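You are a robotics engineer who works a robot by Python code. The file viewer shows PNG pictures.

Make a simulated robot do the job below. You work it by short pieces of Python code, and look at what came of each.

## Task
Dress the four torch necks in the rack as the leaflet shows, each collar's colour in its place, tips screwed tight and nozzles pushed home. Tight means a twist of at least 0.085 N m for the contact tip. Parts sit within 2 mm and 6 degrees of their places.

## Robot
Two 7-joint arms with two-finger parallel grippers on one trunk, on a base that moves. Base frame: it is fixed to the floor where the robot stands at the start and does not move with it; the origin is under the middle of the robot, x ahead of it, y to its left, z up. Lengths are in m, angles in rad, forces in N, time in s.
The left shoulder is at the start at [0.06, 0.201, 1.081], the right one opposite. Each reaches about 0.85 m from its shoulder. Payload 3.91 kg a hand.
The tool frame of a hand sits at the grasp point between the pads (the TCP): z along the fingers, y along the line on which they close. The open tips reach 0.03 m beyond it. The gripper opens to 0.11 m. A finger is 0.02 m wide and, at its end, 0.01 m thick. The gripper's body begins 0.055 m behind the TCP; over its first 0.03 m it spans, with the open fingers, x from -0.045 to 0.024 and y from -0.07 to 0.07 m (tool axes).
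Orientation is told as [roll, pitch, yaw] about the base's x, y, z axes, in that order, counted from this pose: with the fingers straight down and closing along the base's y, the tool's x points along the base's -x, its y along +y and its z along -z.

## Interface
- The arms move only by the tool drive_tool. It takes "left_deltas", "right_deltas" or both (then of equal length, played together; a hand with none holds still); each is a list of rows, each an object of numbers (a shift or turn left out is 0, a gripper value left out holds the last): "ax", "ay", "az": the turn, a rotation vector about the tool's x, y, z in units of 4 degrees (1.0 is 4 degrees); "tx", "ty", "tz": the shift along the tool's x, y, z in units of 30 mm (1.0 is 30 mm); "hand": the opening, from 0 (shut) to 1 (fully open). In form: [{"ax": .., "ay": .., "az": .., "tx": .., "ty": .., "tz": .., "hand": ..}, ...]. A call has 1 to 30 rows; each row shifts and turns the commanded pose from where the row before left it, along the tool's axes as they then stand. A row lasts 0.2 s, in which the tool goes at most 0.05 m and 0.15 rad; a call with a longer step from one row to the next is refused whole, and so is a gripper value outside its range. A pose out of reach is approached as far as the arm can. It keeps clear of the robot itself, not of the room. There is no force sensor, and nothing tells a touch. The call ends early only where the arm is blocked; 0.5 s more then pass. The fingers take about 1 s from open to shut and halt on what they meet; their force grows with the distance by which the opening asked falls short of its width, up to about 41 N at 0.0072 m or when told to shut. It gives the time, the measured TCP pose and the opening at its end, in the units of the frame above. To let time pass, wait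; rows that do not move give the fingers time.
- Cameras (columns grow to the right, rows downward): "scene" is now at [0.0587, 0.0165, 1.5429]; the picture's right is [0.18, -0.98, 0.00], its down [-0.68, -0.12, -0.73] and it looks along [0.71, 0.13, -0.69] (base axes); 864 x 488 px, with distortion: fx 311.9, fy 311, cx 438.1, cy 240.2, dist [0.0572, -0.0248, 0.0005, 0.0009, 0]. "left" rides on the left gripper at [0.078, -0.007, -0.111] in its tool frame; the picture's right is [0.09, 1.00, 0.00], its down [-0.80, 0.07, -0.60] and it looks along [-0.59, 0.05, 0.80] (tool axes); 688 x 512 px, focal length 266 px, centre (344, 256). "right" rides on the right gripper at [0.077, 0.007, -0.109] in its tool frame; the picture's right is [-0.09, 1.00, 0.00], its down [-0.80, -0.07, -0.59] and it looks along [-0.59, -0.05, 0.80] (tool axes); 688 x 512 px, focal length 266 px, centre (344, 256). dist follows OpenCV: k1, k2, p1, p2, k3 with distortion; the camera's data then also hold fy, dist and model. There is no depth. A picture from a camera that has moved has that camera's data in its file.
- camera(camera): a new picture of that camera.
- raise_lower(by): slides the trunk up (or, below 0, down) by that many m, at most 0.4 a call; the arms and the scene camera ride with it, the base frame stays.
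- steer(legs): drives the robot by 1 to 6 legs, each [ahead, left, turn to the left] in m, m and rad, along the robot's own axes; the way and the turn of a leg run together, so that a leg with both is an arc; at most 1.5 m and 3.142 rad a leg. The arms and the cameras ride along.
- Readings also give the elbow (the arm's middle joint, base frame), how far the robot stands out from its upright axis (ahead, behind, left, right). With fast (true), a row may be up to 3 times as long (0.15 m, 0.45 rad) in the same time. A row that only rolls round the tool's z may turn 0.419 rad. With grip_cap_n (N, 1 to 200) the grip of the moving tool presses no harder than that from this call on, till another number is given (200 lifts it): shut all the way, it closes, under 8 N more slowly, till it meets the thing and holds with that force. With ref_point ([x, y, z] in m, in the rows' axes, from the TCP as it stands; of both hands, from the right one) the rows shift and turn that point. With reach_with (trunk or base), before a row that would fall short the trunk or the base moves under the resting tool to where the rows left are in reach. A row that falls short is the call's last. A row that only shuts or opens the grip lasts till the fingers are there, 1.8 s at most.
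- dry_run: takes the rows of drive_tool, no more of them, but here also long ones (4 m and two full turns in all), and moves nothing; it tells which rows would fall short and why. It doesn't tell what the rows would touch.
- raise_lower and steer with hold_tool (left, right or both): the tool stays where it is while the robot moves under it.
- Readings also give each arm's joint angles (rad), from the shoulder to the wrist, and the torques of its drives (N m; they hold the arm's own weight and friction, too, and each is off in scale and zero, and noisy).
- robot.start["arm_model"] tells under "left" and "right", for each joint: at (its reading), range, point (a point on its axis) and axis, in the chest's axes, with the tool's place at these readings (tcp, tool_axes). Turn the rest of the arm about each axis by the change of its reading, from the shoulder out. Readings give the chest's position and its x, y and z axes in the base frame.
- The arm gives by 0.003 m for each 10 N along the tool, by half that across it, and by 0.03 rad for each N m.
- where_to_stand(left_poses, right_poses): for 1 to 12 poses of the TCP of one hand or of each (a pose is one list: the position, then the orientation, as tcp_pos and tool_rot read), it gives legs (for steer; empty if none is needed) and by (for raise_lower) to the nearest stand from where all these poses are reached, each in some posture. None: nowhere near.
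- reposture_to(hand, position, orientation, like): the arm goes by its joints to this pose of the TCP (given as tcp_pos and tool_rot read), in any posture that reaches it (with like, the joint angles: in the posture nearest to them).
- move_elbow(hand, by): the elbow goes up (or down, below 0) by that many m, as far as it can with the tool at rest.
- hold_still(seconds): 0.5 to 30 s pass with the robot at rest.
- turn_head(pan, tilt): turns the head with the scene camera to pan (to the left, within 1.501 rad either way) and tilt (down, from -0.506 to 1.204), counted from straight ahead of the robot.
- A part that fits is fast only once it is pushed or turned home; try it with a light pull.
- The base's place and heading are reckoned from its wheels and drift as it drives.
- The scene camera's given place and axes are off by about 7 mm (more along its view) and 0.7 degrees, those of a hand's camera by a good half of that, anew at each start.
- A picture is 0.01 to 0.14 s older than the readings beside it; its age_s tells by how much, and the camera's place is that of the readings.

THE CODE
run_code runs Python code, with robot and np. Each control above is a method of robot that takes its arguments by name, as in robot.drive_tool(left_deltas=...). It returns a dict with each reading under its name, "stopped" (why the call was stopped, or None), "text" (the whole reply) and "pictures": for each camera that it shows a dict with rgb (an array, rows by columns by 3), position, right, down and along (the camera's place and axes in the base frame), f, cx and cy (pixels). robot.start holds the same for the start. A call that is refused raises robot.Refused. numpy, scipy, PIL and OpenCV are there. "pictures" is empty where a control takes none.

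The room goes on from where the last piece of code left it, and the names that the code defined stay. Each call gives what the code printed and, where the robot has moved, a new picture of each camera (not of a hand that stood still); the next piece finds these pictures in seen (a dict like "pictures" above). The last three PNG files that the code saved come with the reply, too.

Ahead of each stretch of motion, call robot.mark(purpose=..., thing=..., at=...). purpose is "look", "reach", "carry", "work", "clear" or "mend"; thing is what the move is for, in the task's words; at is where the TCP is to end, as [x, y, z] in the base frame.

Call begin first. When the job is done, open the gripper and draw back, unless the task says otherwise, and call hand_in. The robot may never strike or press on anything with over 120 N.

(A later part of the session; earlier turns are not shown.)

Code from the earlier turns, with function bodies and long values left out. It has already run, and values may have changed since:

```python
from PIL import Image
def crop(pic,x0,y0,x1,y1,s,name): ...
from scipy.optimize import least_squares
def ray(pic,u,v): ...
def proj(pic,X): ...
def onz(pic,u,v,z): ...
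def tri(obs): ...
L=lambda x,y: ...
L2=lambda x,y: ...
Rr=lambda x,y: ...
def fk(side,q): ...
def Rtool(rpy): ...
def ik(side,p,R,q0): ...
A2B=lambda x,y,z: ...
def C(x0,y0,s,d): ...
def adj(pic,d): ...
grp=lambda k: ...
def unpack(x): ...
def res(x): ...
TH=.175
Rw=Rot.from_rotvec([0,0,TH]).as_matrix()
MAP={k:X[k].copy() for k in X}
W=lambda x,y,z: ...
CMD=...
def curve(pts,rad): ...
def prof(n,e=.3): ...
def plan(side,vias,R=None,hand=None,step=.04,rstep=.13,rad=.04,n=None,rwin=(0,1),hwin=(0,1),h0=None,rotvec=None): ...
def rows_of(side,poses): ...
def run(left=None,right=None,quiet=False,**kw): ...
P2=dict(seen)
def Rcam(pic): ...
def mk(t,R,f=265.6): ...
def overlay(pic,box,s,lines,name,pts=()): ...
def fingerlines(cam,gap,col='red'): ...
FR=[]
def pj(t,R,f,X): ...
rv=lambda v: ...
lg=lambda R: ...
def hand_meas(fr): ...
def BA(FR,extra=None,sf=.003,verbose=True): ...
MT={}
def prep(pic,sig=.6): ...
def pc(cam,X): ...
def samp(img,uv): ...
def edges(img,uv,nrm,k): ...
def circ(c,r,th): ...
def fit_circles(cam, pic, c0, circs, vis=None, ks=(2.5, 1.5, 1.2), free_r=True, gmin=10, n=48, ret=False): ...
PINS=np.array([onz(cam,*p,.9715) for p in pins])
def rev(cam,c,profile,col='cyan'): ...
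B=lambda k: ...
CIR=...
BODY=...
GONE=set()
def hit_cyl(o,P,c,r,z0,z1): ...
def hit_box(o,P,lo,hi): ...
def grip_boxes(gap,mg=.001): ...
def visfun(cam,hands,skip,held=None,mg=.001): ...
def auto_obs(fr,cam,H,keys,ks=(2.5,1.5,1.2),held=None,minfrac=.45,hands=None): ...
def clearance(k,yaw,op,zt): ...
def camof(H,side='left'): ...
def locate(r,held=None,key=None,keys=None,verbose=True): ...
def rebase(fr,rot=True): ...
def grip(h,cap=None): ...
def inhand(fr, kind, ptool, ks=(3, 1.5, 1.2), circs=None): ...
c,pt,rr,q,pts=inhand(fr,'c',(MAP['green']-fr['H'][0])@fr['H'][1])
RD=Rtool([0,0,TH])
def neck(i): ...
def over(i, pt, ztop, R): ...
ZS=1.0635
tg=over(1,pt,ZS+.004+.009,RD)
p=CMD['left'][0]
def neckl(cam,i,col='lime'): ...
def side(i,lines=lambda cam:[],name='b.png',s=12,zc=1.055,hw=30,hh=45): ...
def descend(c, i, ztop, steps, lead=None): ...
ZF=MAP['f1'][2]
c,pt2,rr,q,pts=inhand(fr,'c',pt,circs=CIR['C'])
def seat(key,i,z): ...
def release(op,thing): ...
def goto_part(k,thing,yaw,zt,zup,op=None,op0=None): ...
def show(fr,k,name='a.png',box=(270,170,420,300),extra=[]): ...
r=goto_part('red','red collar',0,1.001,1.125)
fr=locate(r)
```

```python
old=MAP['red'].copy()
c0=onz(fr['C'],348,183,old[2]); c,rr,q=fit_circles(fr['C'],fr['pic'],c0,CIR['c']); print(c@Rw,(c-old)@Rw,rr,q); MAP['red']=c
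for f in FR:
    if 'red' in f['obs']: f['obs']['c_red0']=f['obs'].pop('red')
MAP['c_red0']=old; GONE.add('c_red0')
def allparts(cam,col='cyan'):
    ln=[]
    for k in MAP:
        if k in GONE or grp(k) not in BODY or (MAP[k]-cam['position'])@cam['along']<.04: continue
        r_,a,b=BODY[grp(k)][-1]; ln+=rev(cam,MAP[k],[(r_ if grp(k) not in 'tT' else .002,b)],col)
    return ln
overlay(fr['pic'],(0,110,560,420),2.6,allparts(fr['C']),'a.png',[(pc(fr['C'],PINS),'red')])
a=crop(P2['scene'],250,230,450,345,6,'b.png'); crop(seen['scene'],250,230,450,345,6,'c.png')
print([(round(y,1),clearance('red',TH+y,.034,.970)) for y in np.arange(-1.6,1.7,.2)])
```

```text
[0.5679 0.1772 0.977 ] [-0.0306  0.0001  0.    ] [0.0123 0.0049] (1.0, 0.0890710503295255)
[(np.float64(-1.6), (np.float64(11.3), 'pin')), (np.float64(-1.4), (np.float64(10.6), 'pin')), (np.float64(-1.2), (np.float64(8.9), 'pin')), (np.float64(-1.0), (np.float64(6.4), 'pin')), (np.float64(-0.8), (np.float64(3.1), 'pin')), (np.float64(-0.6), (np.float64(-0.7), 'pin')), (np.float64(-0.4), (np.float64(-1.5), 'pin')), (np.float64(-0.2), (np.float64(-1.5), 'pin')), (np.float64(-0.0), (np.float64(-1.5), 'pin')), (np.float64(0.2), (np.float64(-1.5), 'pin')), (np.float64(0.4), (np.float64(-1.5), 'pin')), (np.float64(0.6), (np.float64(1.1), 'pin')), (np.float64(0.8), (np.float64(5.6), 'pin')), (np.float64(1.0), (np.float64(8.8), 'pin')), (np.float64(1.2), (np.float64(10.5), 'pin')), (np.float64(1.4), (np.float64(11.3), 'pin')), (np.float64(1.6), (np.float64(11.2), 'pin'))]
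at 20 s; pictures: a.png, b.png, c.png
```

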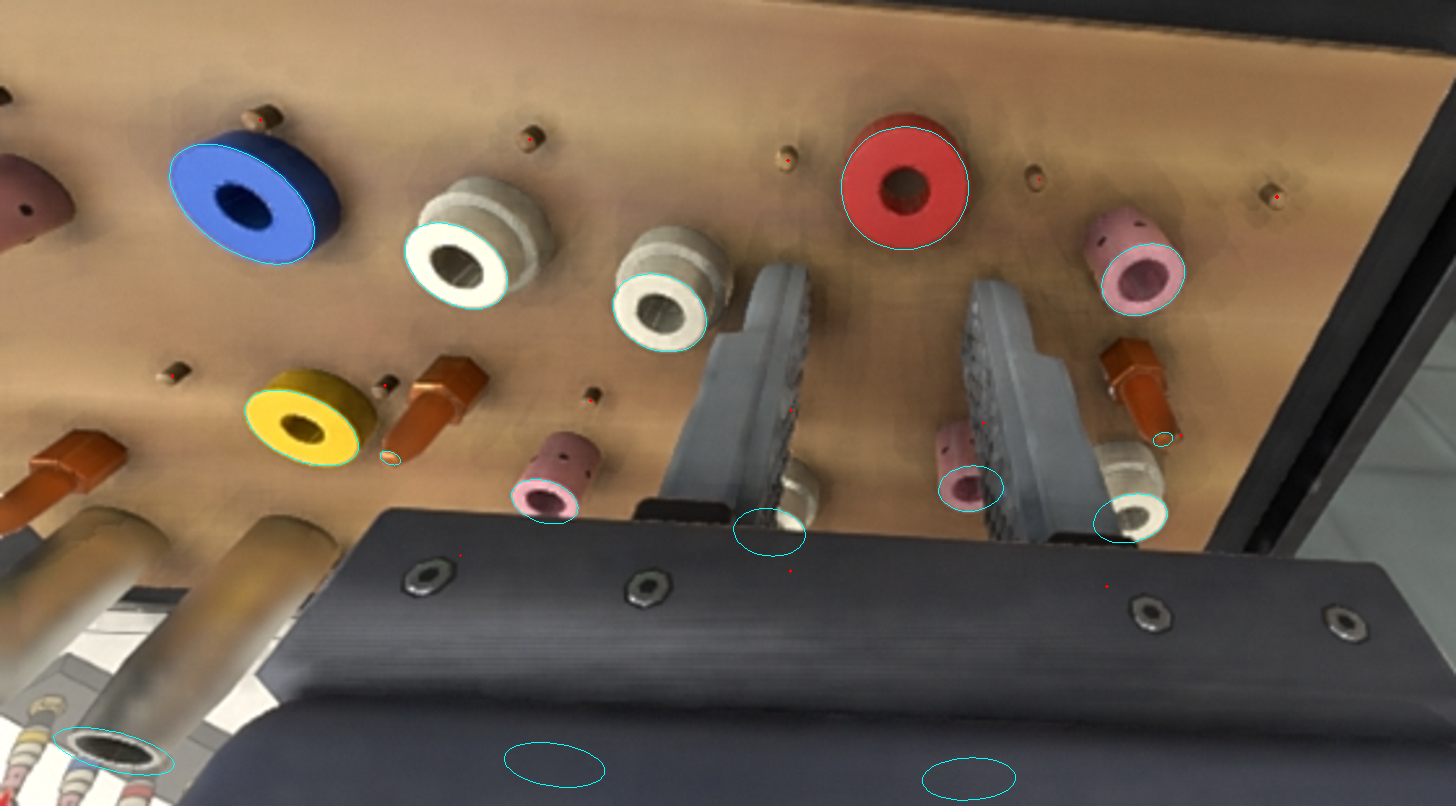

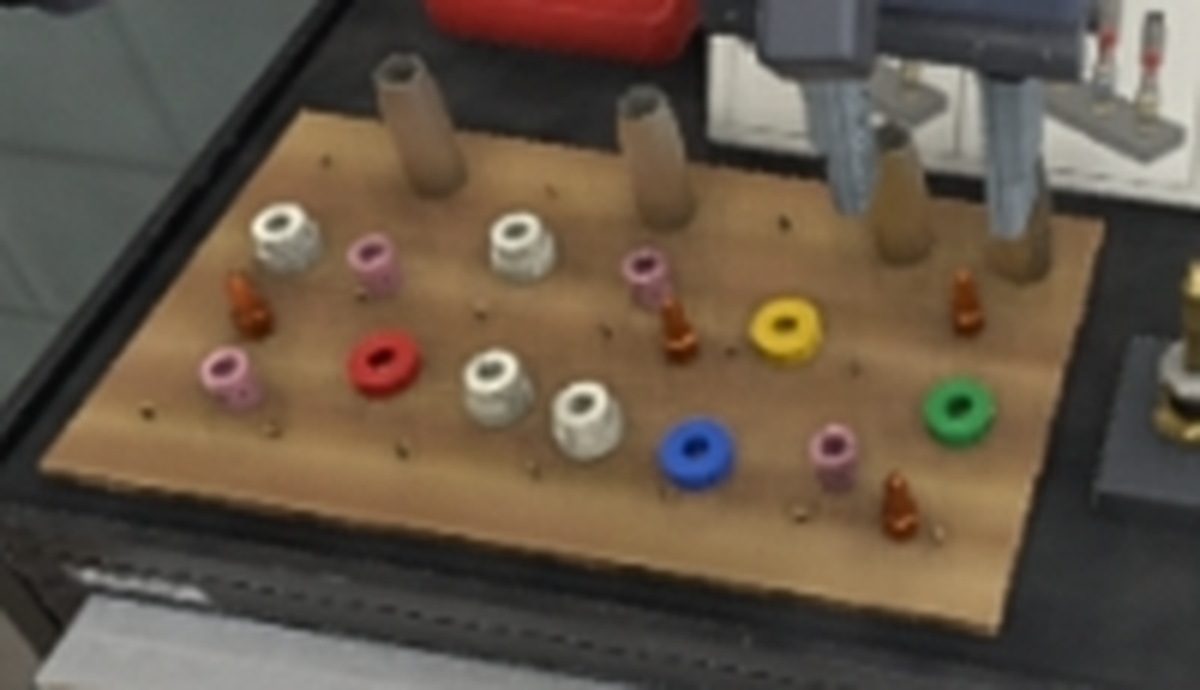

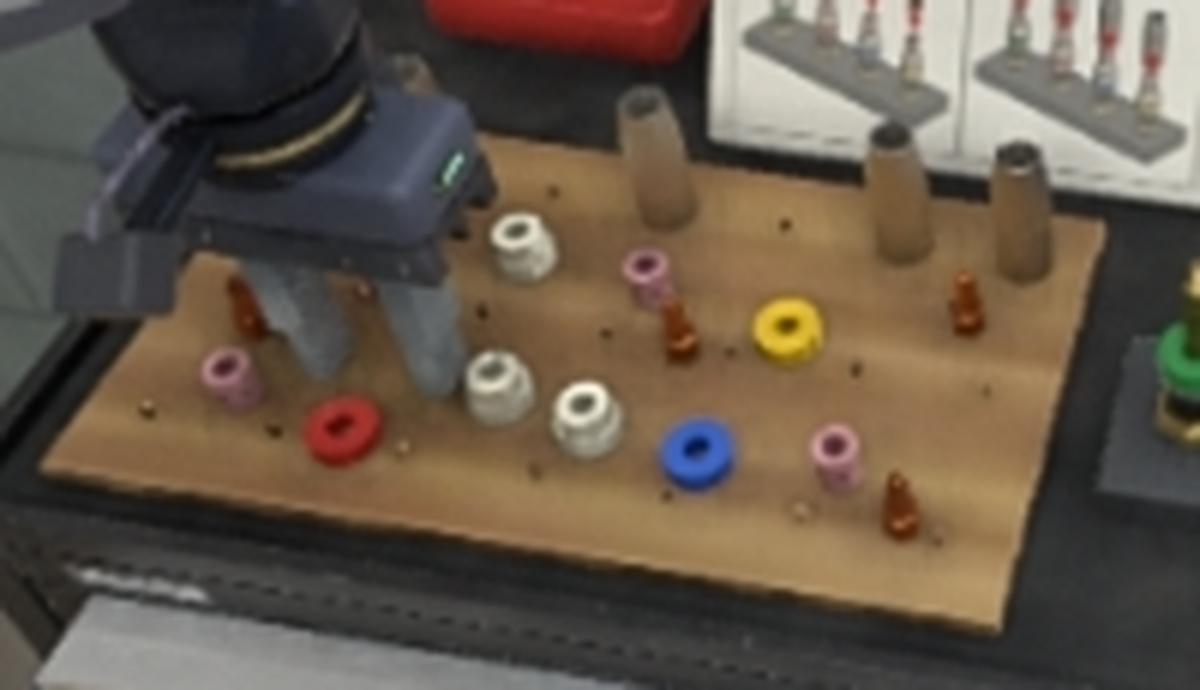

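```python
g=MAP['red']; p=CMD['left'][0]; RY=Rtool([0,0,TH+.85])
robot.mark(purpose='mend',thing='red collar',at=[float(g[0]),float(g[1]),1.0005])
r=run(left=plan('left',[[p[0],p[1],1.019],[g[0],g[1],1.019],[g[0],g[1],1.0005]],R=RY,rad=.008,step=.012,rwin=(.1,.75),rstep=.14))
fr=locate(r); FR.append(fr); print('in tool',(MAP['red']-fr['H'][0])@fr['H'][1],fr['e'].get('red')); show(fr,'red');
```

```text
left t 23.0 tcp [0.5291, 0.2731, 1.0015] err mm [ 0.8 -0.2  1. ] rot [0.002, 0.0, 1.025] gap 0.0352 tq [-3.52, -10.16, 1.39, -4.86, -0.07, -0.07, 0.02] stopped None
l23 n 6 px 0.05 hand-cmd mm(W) [-0.17 -0.55  0.95] mrad [ 0.3  1.6 -0.1] vs readings [-0.9  0.1  0.  -0.5  0.1 -0.4]
in tool [-0.0006  0.0002  0.0244] [ 0.0032 -0.0334]
at 23 s; pictures: scene, left, a.png
```

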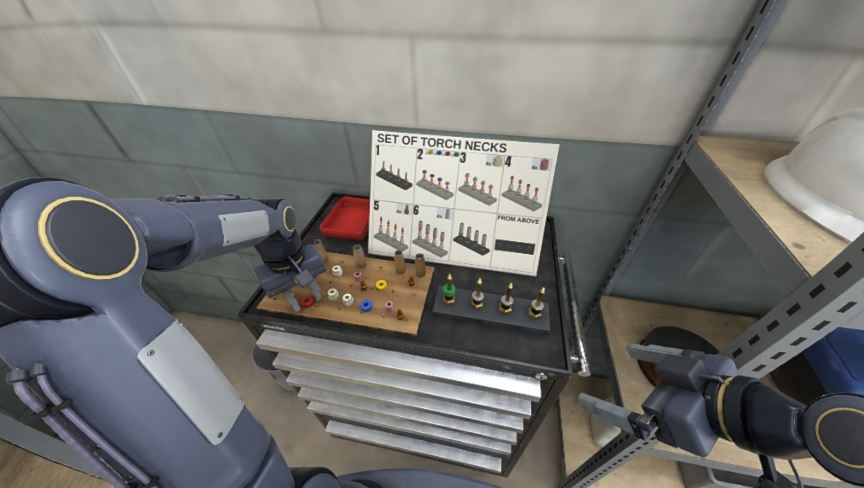

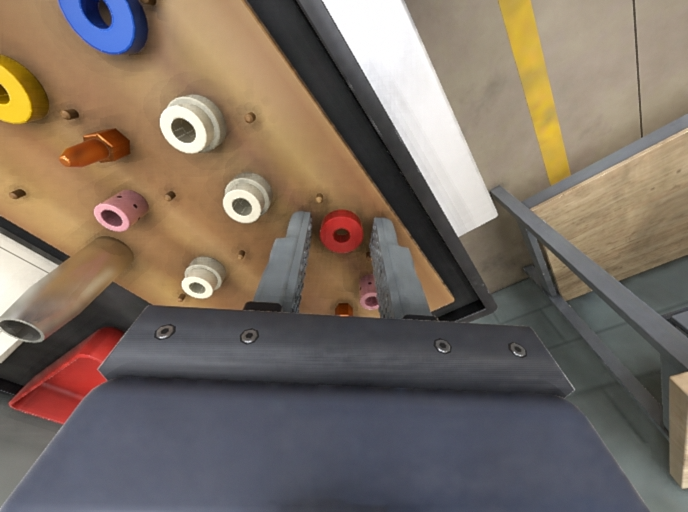

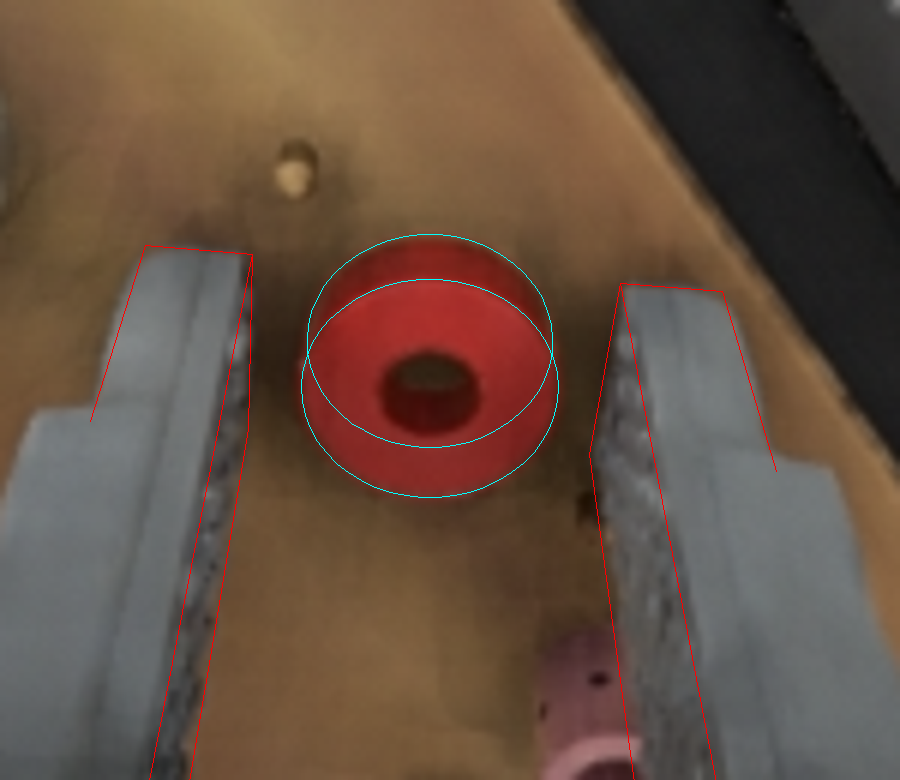

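```python
HT={'c':.0083,'w':.018,'p':.018}
def take(k,cap=15):
    r=grip(0,cap); GONE.add(k); Hprev=FR[-1]['H']
    fr=locate(r,held=(k,(MAP[k]-Hprev[0])@Hprev[1])); FR.append(fr)
    c,pt,rr,q,pts=inhand(fr,grp(k),(MAP[k]-fr['H'][0])@fr['H'][1]); print('in hand',pt,'moved',(c-MAP[k])*1e3,rr,q)
    return pt
def carry(k,thing,i,pt,zseat,h,R=None,ztop=None,up=.014):
    R=RD if R is None else R
    tg=over(i,pt,(ztop or ZS)+.004+h,R); p=CMD['left'][0]
    robot.mark(purpose='carry',thing=thing,at=[float(v) for v in over(i,pt,zseat,R)])
    r=run(left=plan('left',[[p[0],p[1],tg[2]+up],[tg[0],tg[1],tg[2]+up],tg],R=R,rad=[.05,up],step=.04,rwin=(.1,.8)))
    fr=locate(r,held=(k,pt)); FR.append(fr)
    c,pt2,rr,q,pts=inhand(fr,grp(k),pt); print('off neck mm (W)',((c-neck(i))@Rw*1e3)[:2],'slip',(pt2-pt)*1e3,rr,q)
    a=overlay(fr['pic'],(290,140,400,290),6,rev(fr['C'],c,CIR[grp(k)])+neckl(fr['C'],i),None,[(pts,'yellow')])
    _,b=side(i,lambda cam:rev(cam,c,[(BODY[grp(k)][-1][0],0),(BODY[grp(k)][0][0],-h)]),None,s=10)
    pair(a,b); return fr,c
def pair(*ims,name='a.png'):
    im=Image.new('RGB',(sum(i.width for i in ims),max(i.height for i in ims))); x=0
    for i in ims: im.paste(i,(x,0)); x+=i.width
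    im.save(name)
BODY['c']=BODY['C']=[(.0124,-.0083,0)]
pt=take('red'); fr,c=carry('red','red collar',2,pt,ZF+.0085,HT['c'])
```

```text
left t 25.0 tcp [0.5293, 0.2728, 1.0012] err mm [ 1.  -0.5  0.7] rot [0.002, 0.0, 1.025] gap 0.0227 tq [-3.09, -10.53, 0.93, -5.22, -0.11, 0.07, -0.07] stopped None
l25 n 5 px 0.1 hand-cmd mm(W) [ 0.07 -1.13  0.7 ] mrad [ 0.2  2.6 -0.1] vs readings [-0.7 -0.2  0.1 -1.3  1.6 -0.2]
in hand [-0.0011  0.0001  0.0242] moved [ 0.7289 -0.0795  0.    ] [0.0125 0.0049] (0.7916666666666666, 0.08105857349215756)
left t 29.4 tcp [0.6498, -0.0728, 1.1001] err mm [0.4 0.2 0.1] rot [-0.002, -0.001, 0.174] gap 0.0227 tq [-4.31, -13.37, 1.85, -5.9, -0.04, -0.08, -0.06] stopped None
l29 n 10 px 0.14 hand-cmd mm(W) [ 0.65  0.1  -0.2 ] mrad [-0.9  1.1 -0.8] vs readings [ 0.4  0.6  0.2  1.  -0.5  0.4]
off neck mm (W) [ 0.7213 -0.037 ] slip [-0.0996 -0.1109 -0.    ] [0.0124 0.0049] (0.7395833333333334, 0.07405302782648525)
at 29 s; pictures: scene, left, a.png
```

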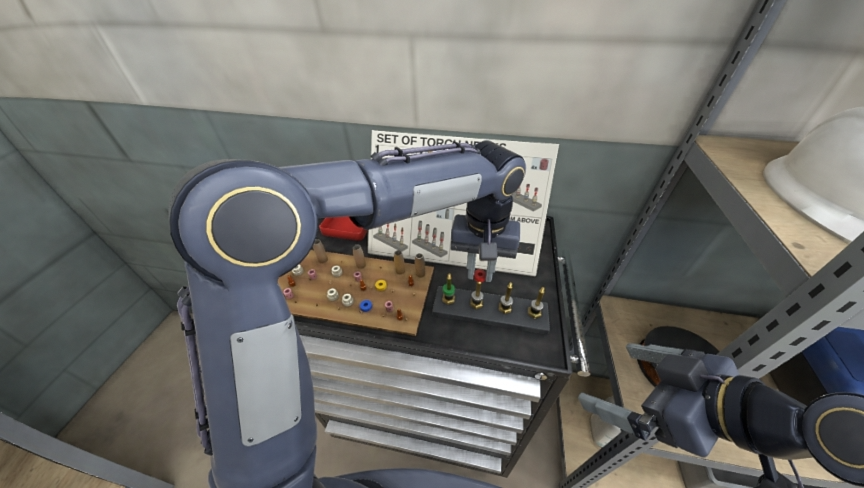

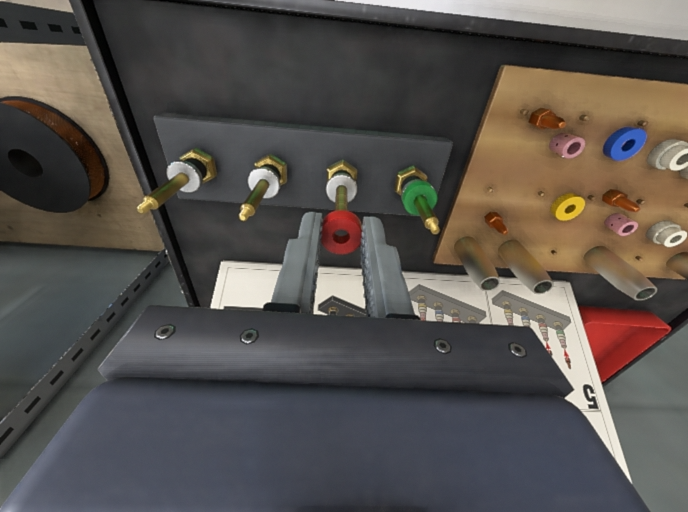

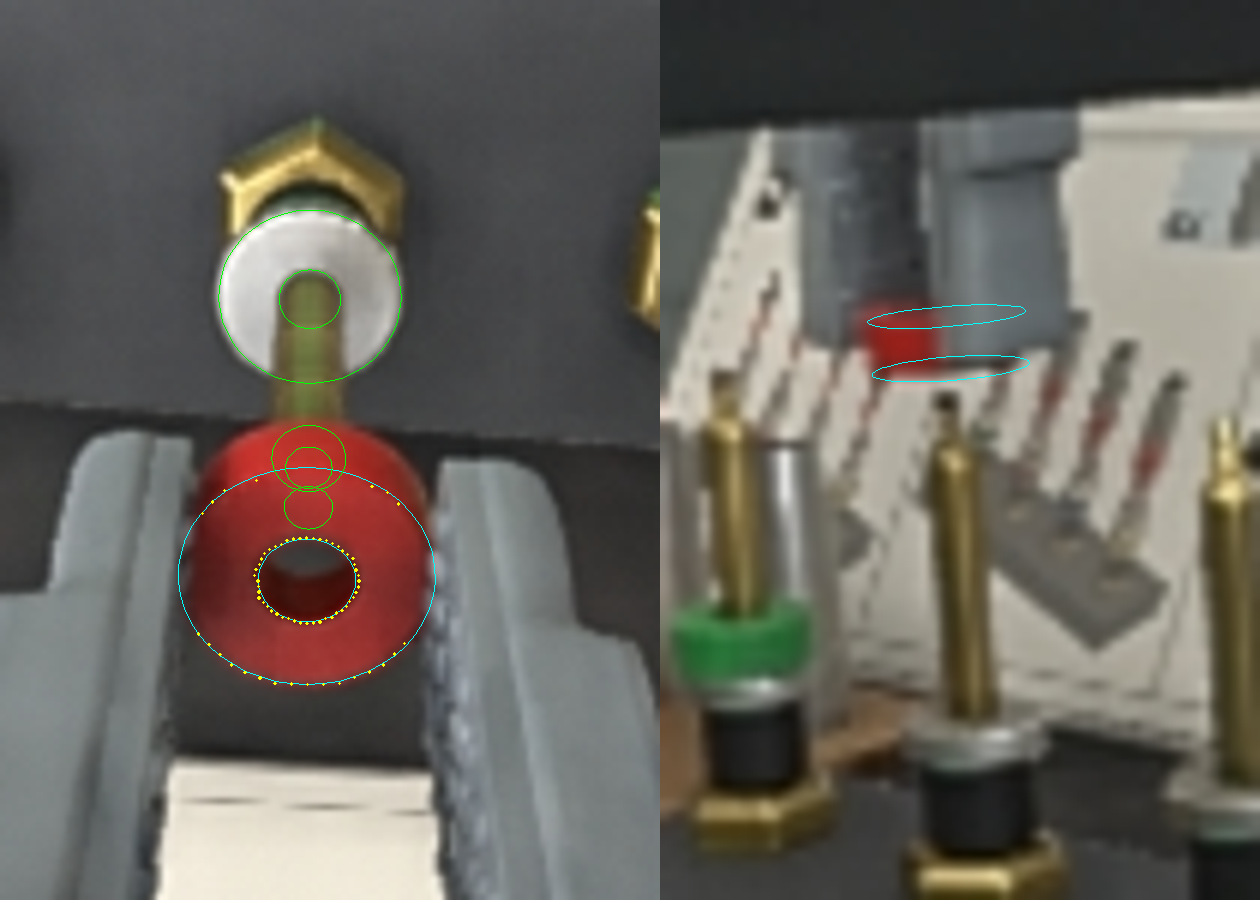

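```python
def put(k,i,c,pt,zseat,h,steps=[(.004,.002),(.02,.004),(.048,.008),(1,.004)]):
    r=run(left=descend(c,i,zseat,steps)); fr=locate(r,held=(k,pt)); FR.append(fr)
    cc=fr['H'][0]+fr['H'][1]@pt; print('expected top: off mm',((cc-neck(i))@Rw*1e3)[:2],'above flange',(cc[2]-ZF)*1e3)
    a=overlay(fr['pic'],(290,160,400,310),6,rev(fr['C'],cc,CIR[grp(k)]+[(BODY[grp(k)][0][0],-h)])+neckl(fr['C'],i)[2:],None)
    _,b=side(i,lambda cam:rev(cam,cc,[(BODY[grp(k)][-1][0],0),(BODY[grp(k)][0][0],-h)]),None,s=10,zc=1.04)
    pair(a,b); return fr
fr=put('red',2,c,pt,ZF+.0083,HT['c'])
```

```text
left t 32.2 tcp [0.6493, -0.0731, 1.0419] err mm [ 0.6 -0.1 -0.1] rot [-0.002, -0.001, 0.174] gap 0.0227 tq [-4.79, -12.24, 1.65, -5.17, -0.05, 0.25, 0.01] stopped None
l32 n 5 px 0.24 hand-cmd mm(W) [0.77 0.2  0.29] mrad [-0.6  1.1 -0.4] vs readings [0.4 0.9 0.1 1.6 0.1 0. ]
expected top: off mm [0.0163 0.224 ] above flange 8.789745191182696
at 32 s; pictures: scene, left, a.png
```

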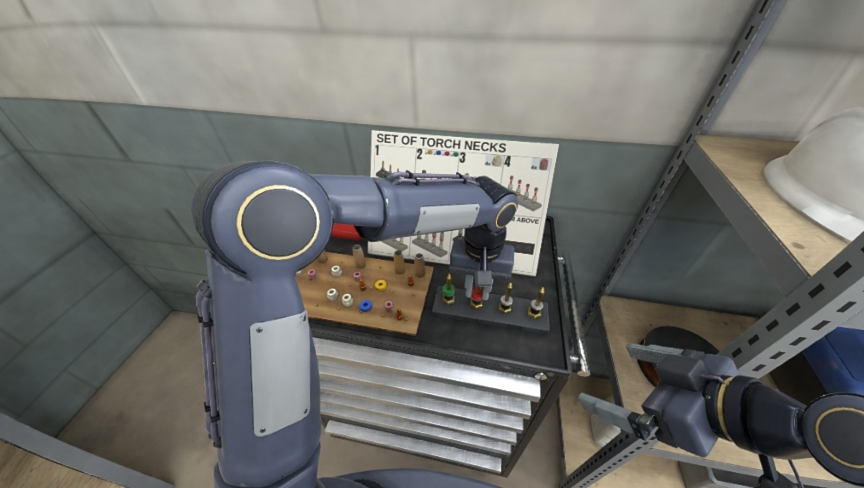

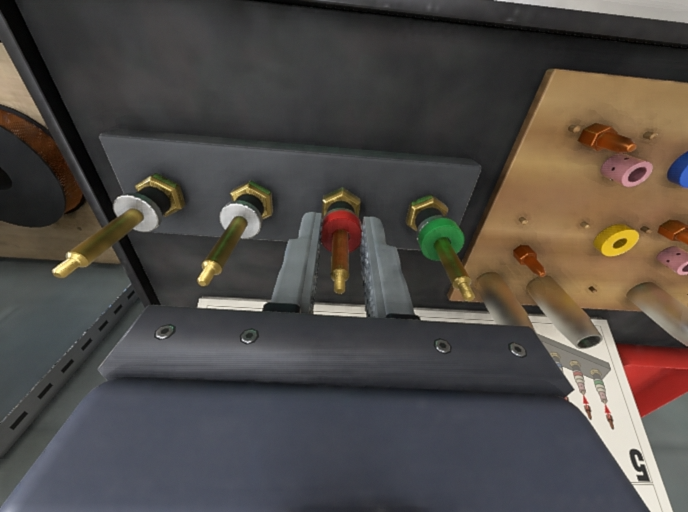

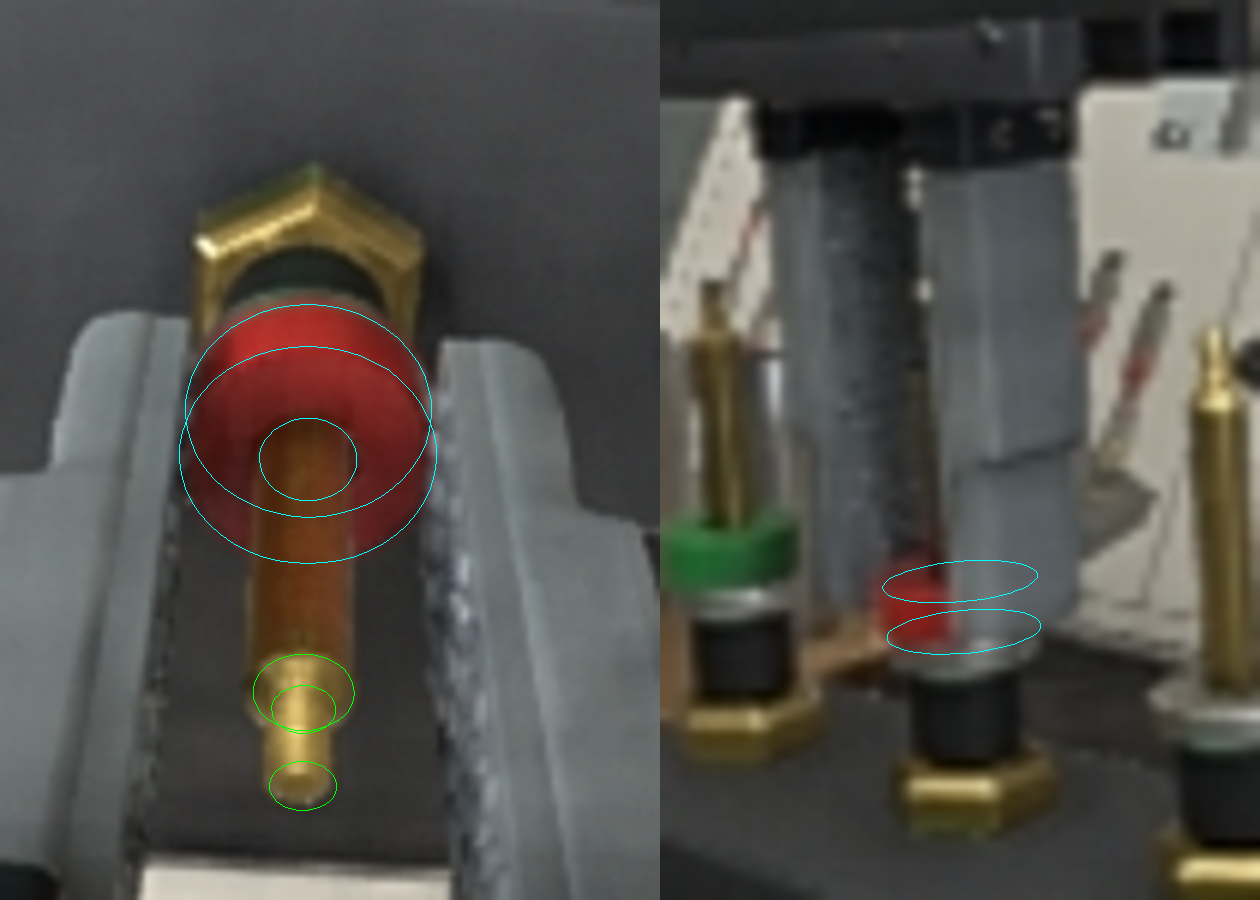

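```python
UNC={'C1'}
def locate(r,held=None,key=None,keys=None,verbose=True):
    pic=r['pictures'].get('left') or robot.camera(camera='left')['pictures']['left']
    fr=dict(key=key or 'l%.0f'%r['time'],cam='left',pic=pic,st=1,S={k:v for k,v in r.items() if k!='pictures'},obs={},gone=set(GONE),have=set(MAP),held=held)
    a,b=hand_meas(fr); p0=(a[0]+b[0])/2; Rm=rv(lg(b[1]@a[1].T)*.65)@a[1]; H=(p0,Rm)
    for ks in((4,2.5,1.5),(1.5,1.2)):
        hd=(held[0],H[0]+H[1]@held[1]) if held else None
        ob=auto_obs(fr,camof(H),H,keys or list(MAP),ks=ks,held=hd)
        Pw=np.array([MAP[k] for k in ob]).reshape(-1,3); uv=np.array([v[0] for v in ob.values()]).reshape(-1,2); sg=np.array([v[1]+(1.5 if k in UNC else 0) for k,v in ob.items()]).reshape(-1,1)+.05
        def f(x):
            Hh=(p0+x[:3],rv(x[3:])@Rm); return np.r_[((pc(camof(Hh),Pw)-uv)/sg).ravel(),x[:3]/.0007,x[3:]/.0015]
        s=least_squares(f,np.zeros(6),loss='soft_l1',x_scale=1e-3); H=(p0+s.x[:3],rv(s.x[3:])@Rm)
    fr.update(H=H,C=camof(H),obs=ob); e=pc(fr['C'],Pw)-uv; fr['e']=dict(zip(ob,e))
    if verbose: print(fr['key'],'n',len(ob),'px',np.median(np.abs(e)).round(2) if len(ob) else None,'hand-cmd mm(W)',((H[0]-CMD['left'][0])@Rw*1e3).round(2),'mrad',(lg(H[1]@CMD['left'][1].T)@Rw*1e3).round(1),'out',{k:v.round(1).tolist() for k,v in fr['e'].items() if np.abs(v).max()>.4})
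    return fr
def hover(k,thing,yaw,zt,zup,op=None,op0=None,dz=.016):
    g=MAP[k]; p=CMD['left'][0]; robot.mark(purpose='reach',thing=thing,at=[float(g[0]),float(g[1]),float(zt)])
    zg=max(zt+.075,1.085)
    r=run(left=plan('left',[[p[0],p[1],zup],[g[0],g[1],zg],[g[0],g[1],zt+dz]],R=Rtool([0,0,TH+yaw]),rad=[.02,.05],step=.04,rwin=(.15,.85),hand=op,h0=op0,hwin=(.25,.7)))
    fr=locate(r); FR.append(fr); print(k,'seen',k in fr['e'] and fr['e'][k].round(2),'in tool',(MAP[k]-fr['H'][0])@fr['H'][1]); return fr
def lower(k,fr,zt):
    p,R=CMD['left']; d=np.r_[MAP[k][:2],zt]-fr['H'][0]
    return run(left=plan('left',[p+[d[0],d[1],d[2]*.4],p+d],step=.008,rad=.004))
def lower_take(k,fr,zt,cap=15):
    p,R=CMD['left']; d=np.r_[MAP[k][:2],zt]-fr['H'][0]
    ps=plan('left',[p+[d[0],d[1],d[2]*.4],p+d],step=.008,rad=.004); ps+=[(ps[-1][0],R,None),(ps[-1][0],R,0)]
    r=run(left=ps,grip_cap_n=cap); GONE.add(k)
    f=locate(r,held=(k,(MAP[k]-np.r_[MAP[k][:2],zt])@R)); FR.append(f)
    return f
def held_now(k,f):
    c,pt,rr,q,pts=inhand(f,grp(k),(MAP[k]-f['H'][0])@f['H'][1]); print('in hand',pt,'moved',(c-MAP[k])*1e3,rr,q); return pt
def seat(key,i,z): MAP[key]=np.r_[neck(i)[:2],z]; UNC.add(key)
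release(.32,'red collar'); seat('C2',2,ZF+.0085)
fr=hover('blue','blue collar',-.2,1.0005,1.125); show(fr,'blue',box=(270,140,420,290));
```

```text
left t 36.2 tcp [0.5649, 0.148, 1.0164] err mm [-0.2 -0.4 -0.1] rot [0.001, 0.0, -0.027] gap 0.0357 tq [-3.81, -9.3, 2.03, -5.43, 0.06, 0.11, -0.03] stopped None
l36 n 8 px 0.02 hand-cmd mm(W) [-0.45 -0.36  0.85] mrad [2.1 0.6 0. ] out {}
blue seen [-0.02  0.01] in tool [-0.0004  0.0004  0.0403]
at 36 s; pictures: scene, left, a.png
```

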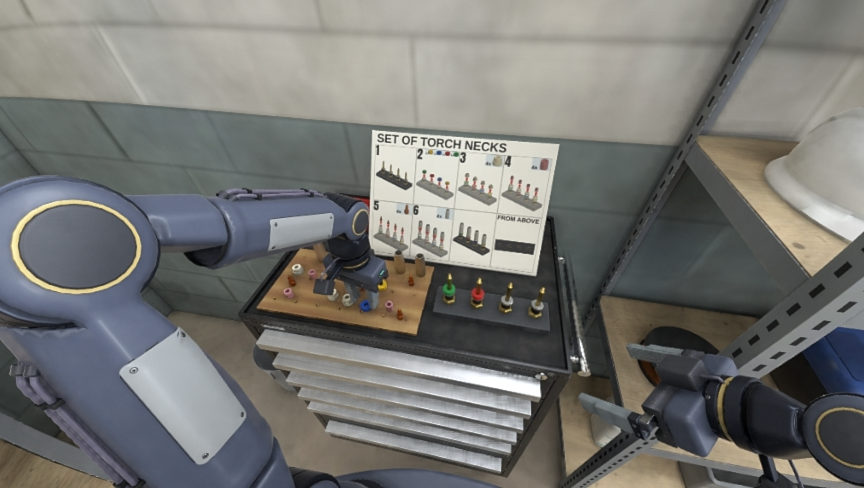

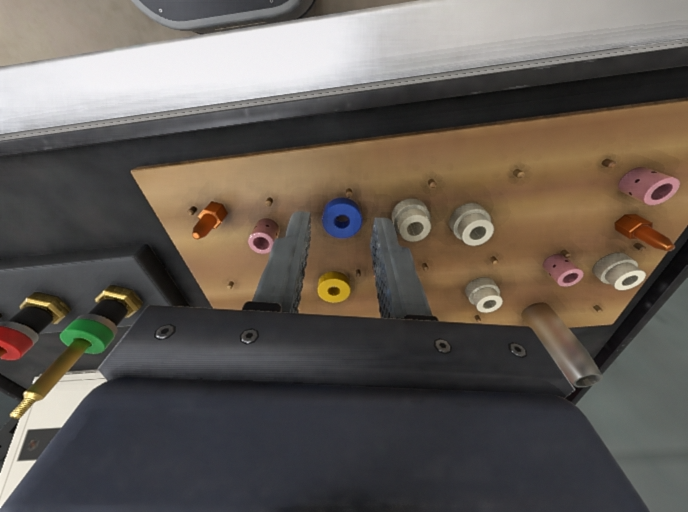

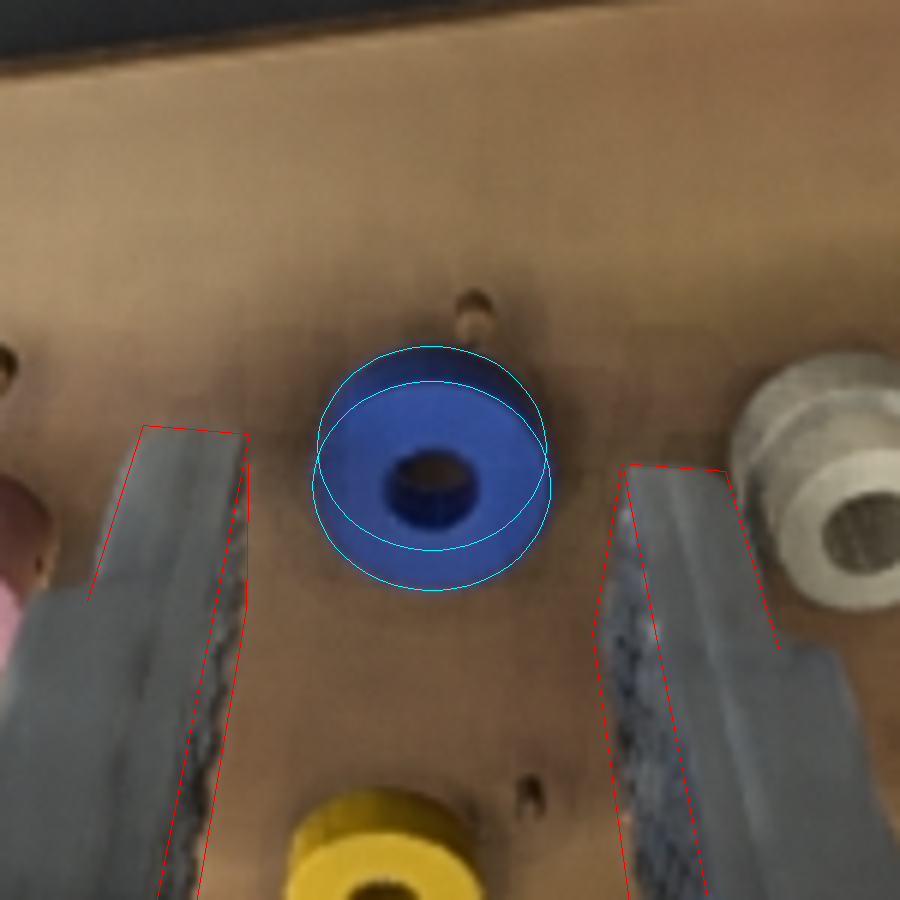

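```python
f=lower_take('blue',fr,1.0003); pt=held_now('blue',f)
assert .02<f['S']['left_finger_gap']<.026
fr,c=carry('blue','blue collar',3,pt,ZF+.0085,HT['c'])
```

```text
left t 39.0 tcp [0.5648, 0.1484, 0.9994] err mm [-0.7 -0.4 -0. ] rot [0.001, 0.004, -0.025] gap 0.0244 tq [-3.59, -10.33, 2.01, -4.58, -0.04, -0.07, -0.08] stopped None
l39 n 5 px 0.03 hand-cmd mm(W) [ 0.21 -0.55  0.58] mrad [ 3.4  5.2 -0.3] out {}
in hand [ 0.0007 -0.      0.023 ] moved [-0.1881 -0.0291  0.    ] [0.0123 0.0049] (0.8541666666666666, 0.08603105946783171)
left t 42.6 tcp [0.6619, -0.1318, 1.0978] err mm [-0.  -0.5 -1. ] rot [-0.003, 0.005, 0.176] gap 0.0244 tq [-4.29, -14.52, 1.99, -6.24, 0.01, 0.12, -0.04] stopped None
l43 n 8 px 0.08 hand-cmd mm(W) [ 0.09  0.31 -0.43] mrad [-1.7  5.8  0.6] out {'n4': [0.4, -0.1], 'C1': [-0.8, -0.0], 'C2': [-0.9, -0.1]}
off neck mm (W) [-0.0263  0.21  ] slip [-0.0165 -0.0594  0.    ] [0.0123 0.0049] (0.8229166666666666, 0.06318988629232529)
at 43 s; pictures: scene, left, a.png
```

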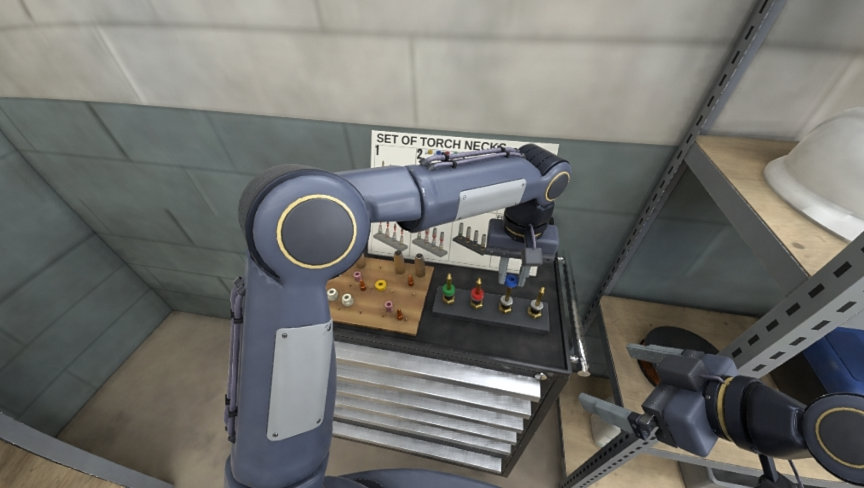

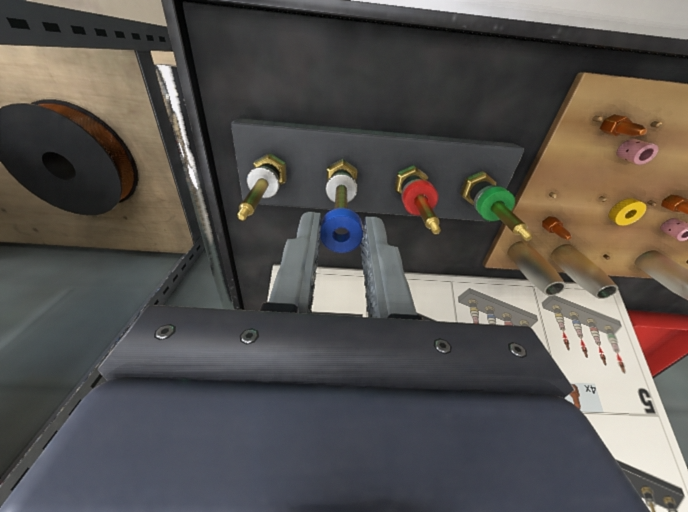

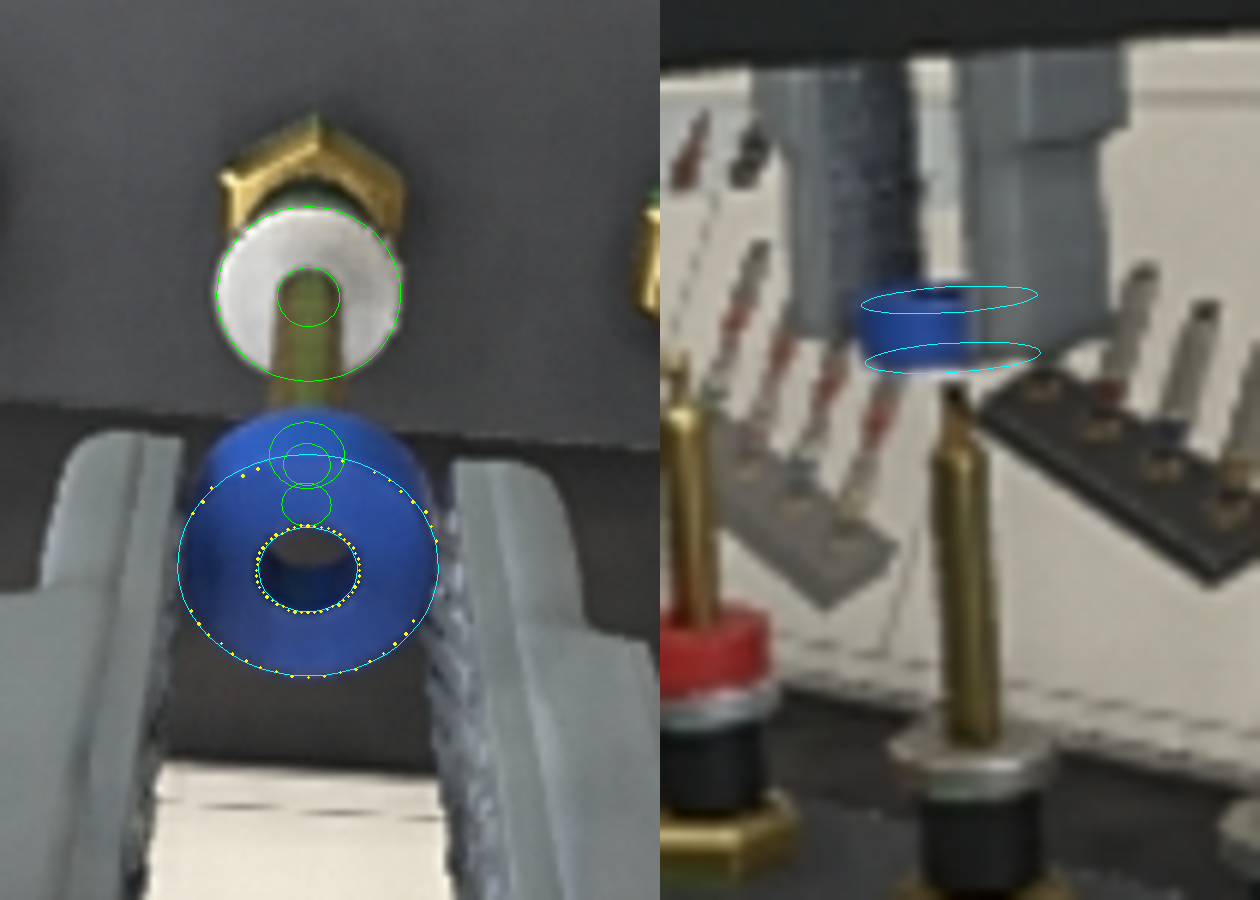

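```python
fr=put('blue',3,c,pt,ZF+.0083,HT['c'])
print([(round(y,1),clearance('yellow',TH+y,.034,.970)) for y in np.arange(-1.6,1.7,.2)])
```

```text
left t 45.3 tcp [0.662, -0.132, 1.0408] err mm [-0.  -0.5 -0.3] rot [-0.003, 0.003, 0.176] gap 0.0244 tq [-3.81, -13.78, 1.49, -4.57, -0.16, 0.44, -0.01] stopped None
l45 n 3 px 0.18 hand-cmd mm(W) [0.21 0.46 0.38] mrad [-3.6  4.3 -0.1] out {'C1': [0.5, 0.0]}
expected top: off mm [0.1315 0.1656] above flange 9.11044276431805
[(np.float64(-1.6), (np.float64(8.0), 'pin')), (np.float64(-1.4), (np.float64(9.9), 'pin')), (np.float64(-1.2), (np.float64(11.0), 'pin')), (np.float64(-1.0), (np.float64(7.8), 'pin')), (np.float64(-0.8), (np.float64(2.6), 'pin')), (np.float64(-0.6), (np.float64(1.3), 'pin')), (np.float64(-0.4), (np.float64(2.4), 'pin')), (np.float64(-0.2), (np.float64(2.3), 'pin')), (np.float64(-0.0), (np.float64(-0.7), 'pin')), (np.float64(0.2), (np.float64(-1.5), 'pin')), (np.float64(0.4), (np.float64(-1.5), 'pin')), (np.float64(0.6), (np.float64(-1.5), 'pin')), (np.float64(0.8), (np.float64(-1.5), 'pin')), (np.float64(1.0), (np.float64(-1.0), 'pin')), (np.float64(1.2), (np.float64(2.8), 'pin')), (np.float64(1.4), (np.float64(6.1), 'pin')), (np.float64(1.6), (np.float64(8.6), 'pin'))]
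at 45 s; pictures: scene, left, a.png
```

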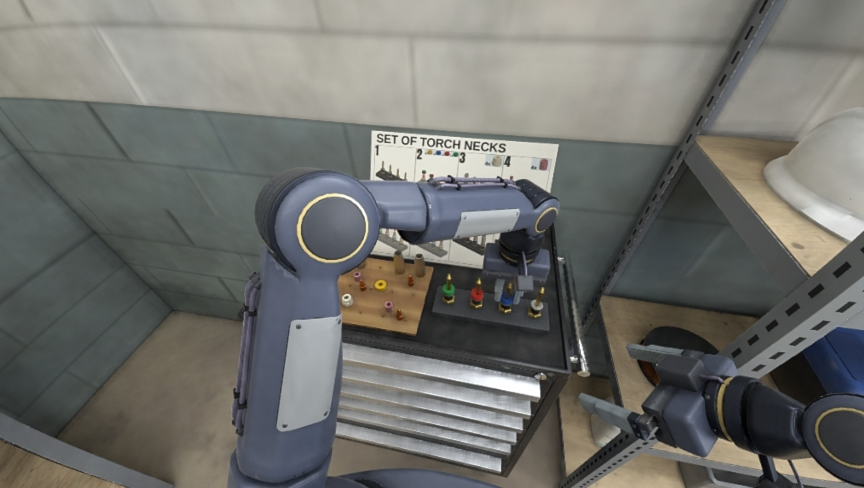

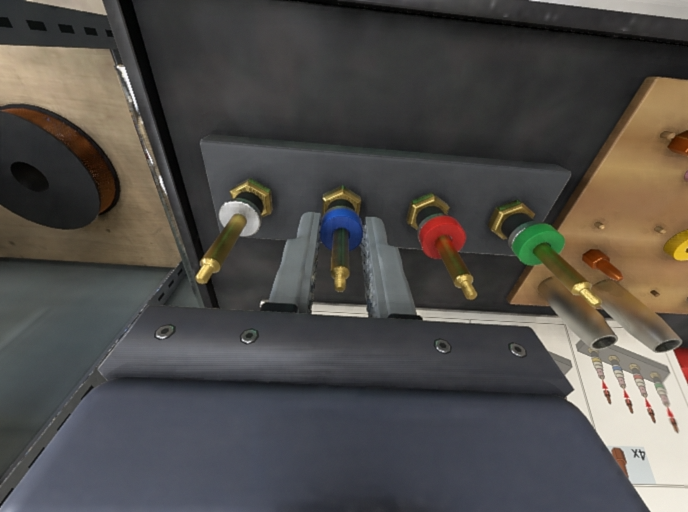

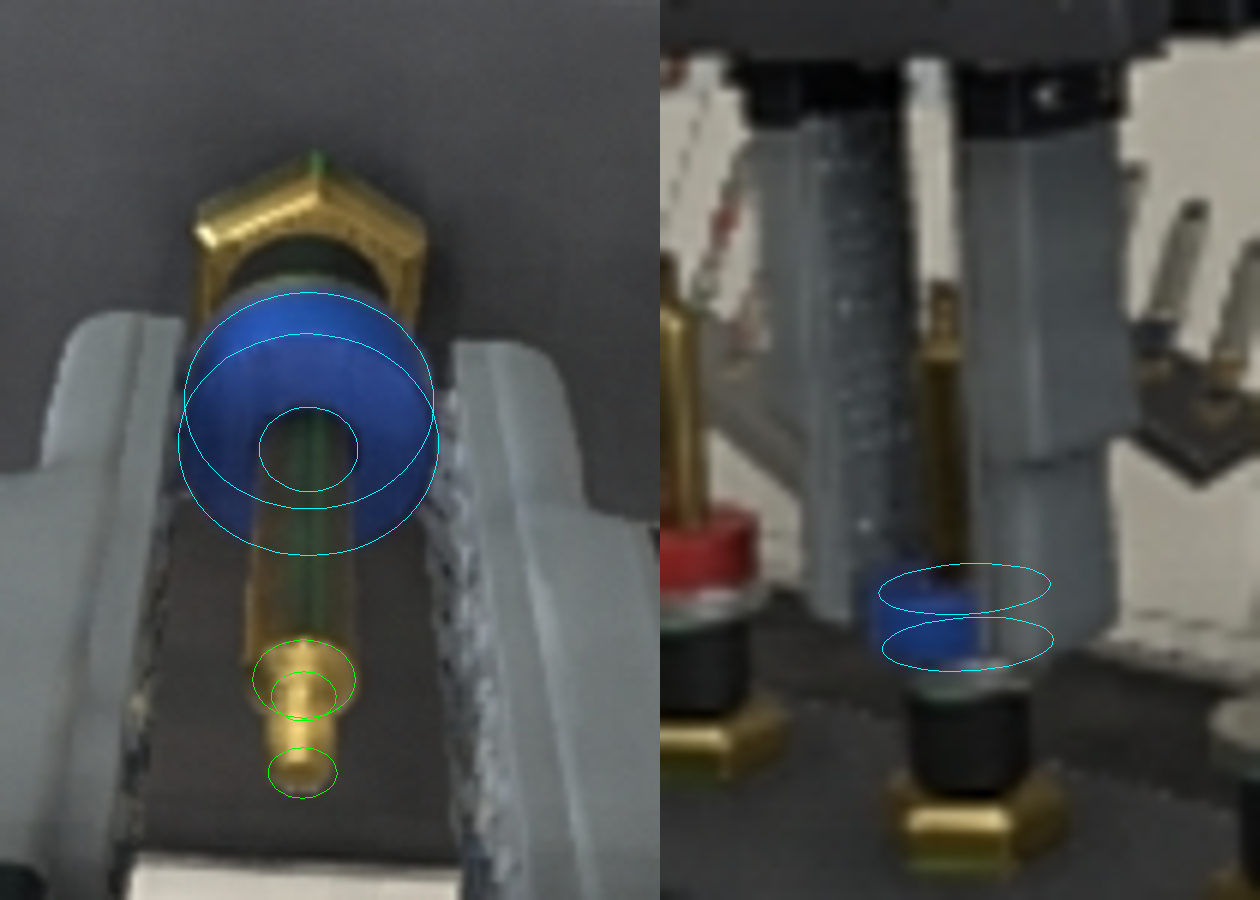

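```python
HT['c']=.009; BODY['c']=BODY['C']=[(.0124,-.009,0)]
release(.32,'blue collar'); seat('C3',3,ZF+.009); MAP['C2'][2]=ZF+.009
fr=hover('yellow','yellow collar',-.3,1.0005,1.125); show(fr,'yellow',box=(270,140,420,290));
```

```text
left t 49.4 tcp [0.627, 0.1458, 1.0155] err mm [ 1.3 -0.1 -1. ] rot [0.001, 0.003, -0.128] gap 0.0356 tq [-4.37, -13.24, 2.19, -4.93, 0.01, 0.11, -0.03] stopped None
l49 n 8 px 0.03 hand-cmd mm(W) [ 0.1   0.19 -0.12] mrad [ 2.5  4.6 -1.4] out {'C1': [0.1, -0.5]}
yellow seen [0.03 0.03] in tool [-0.0002 -0.0002  0.0394]
at 49 s; pictures: scene, left, a.png
```

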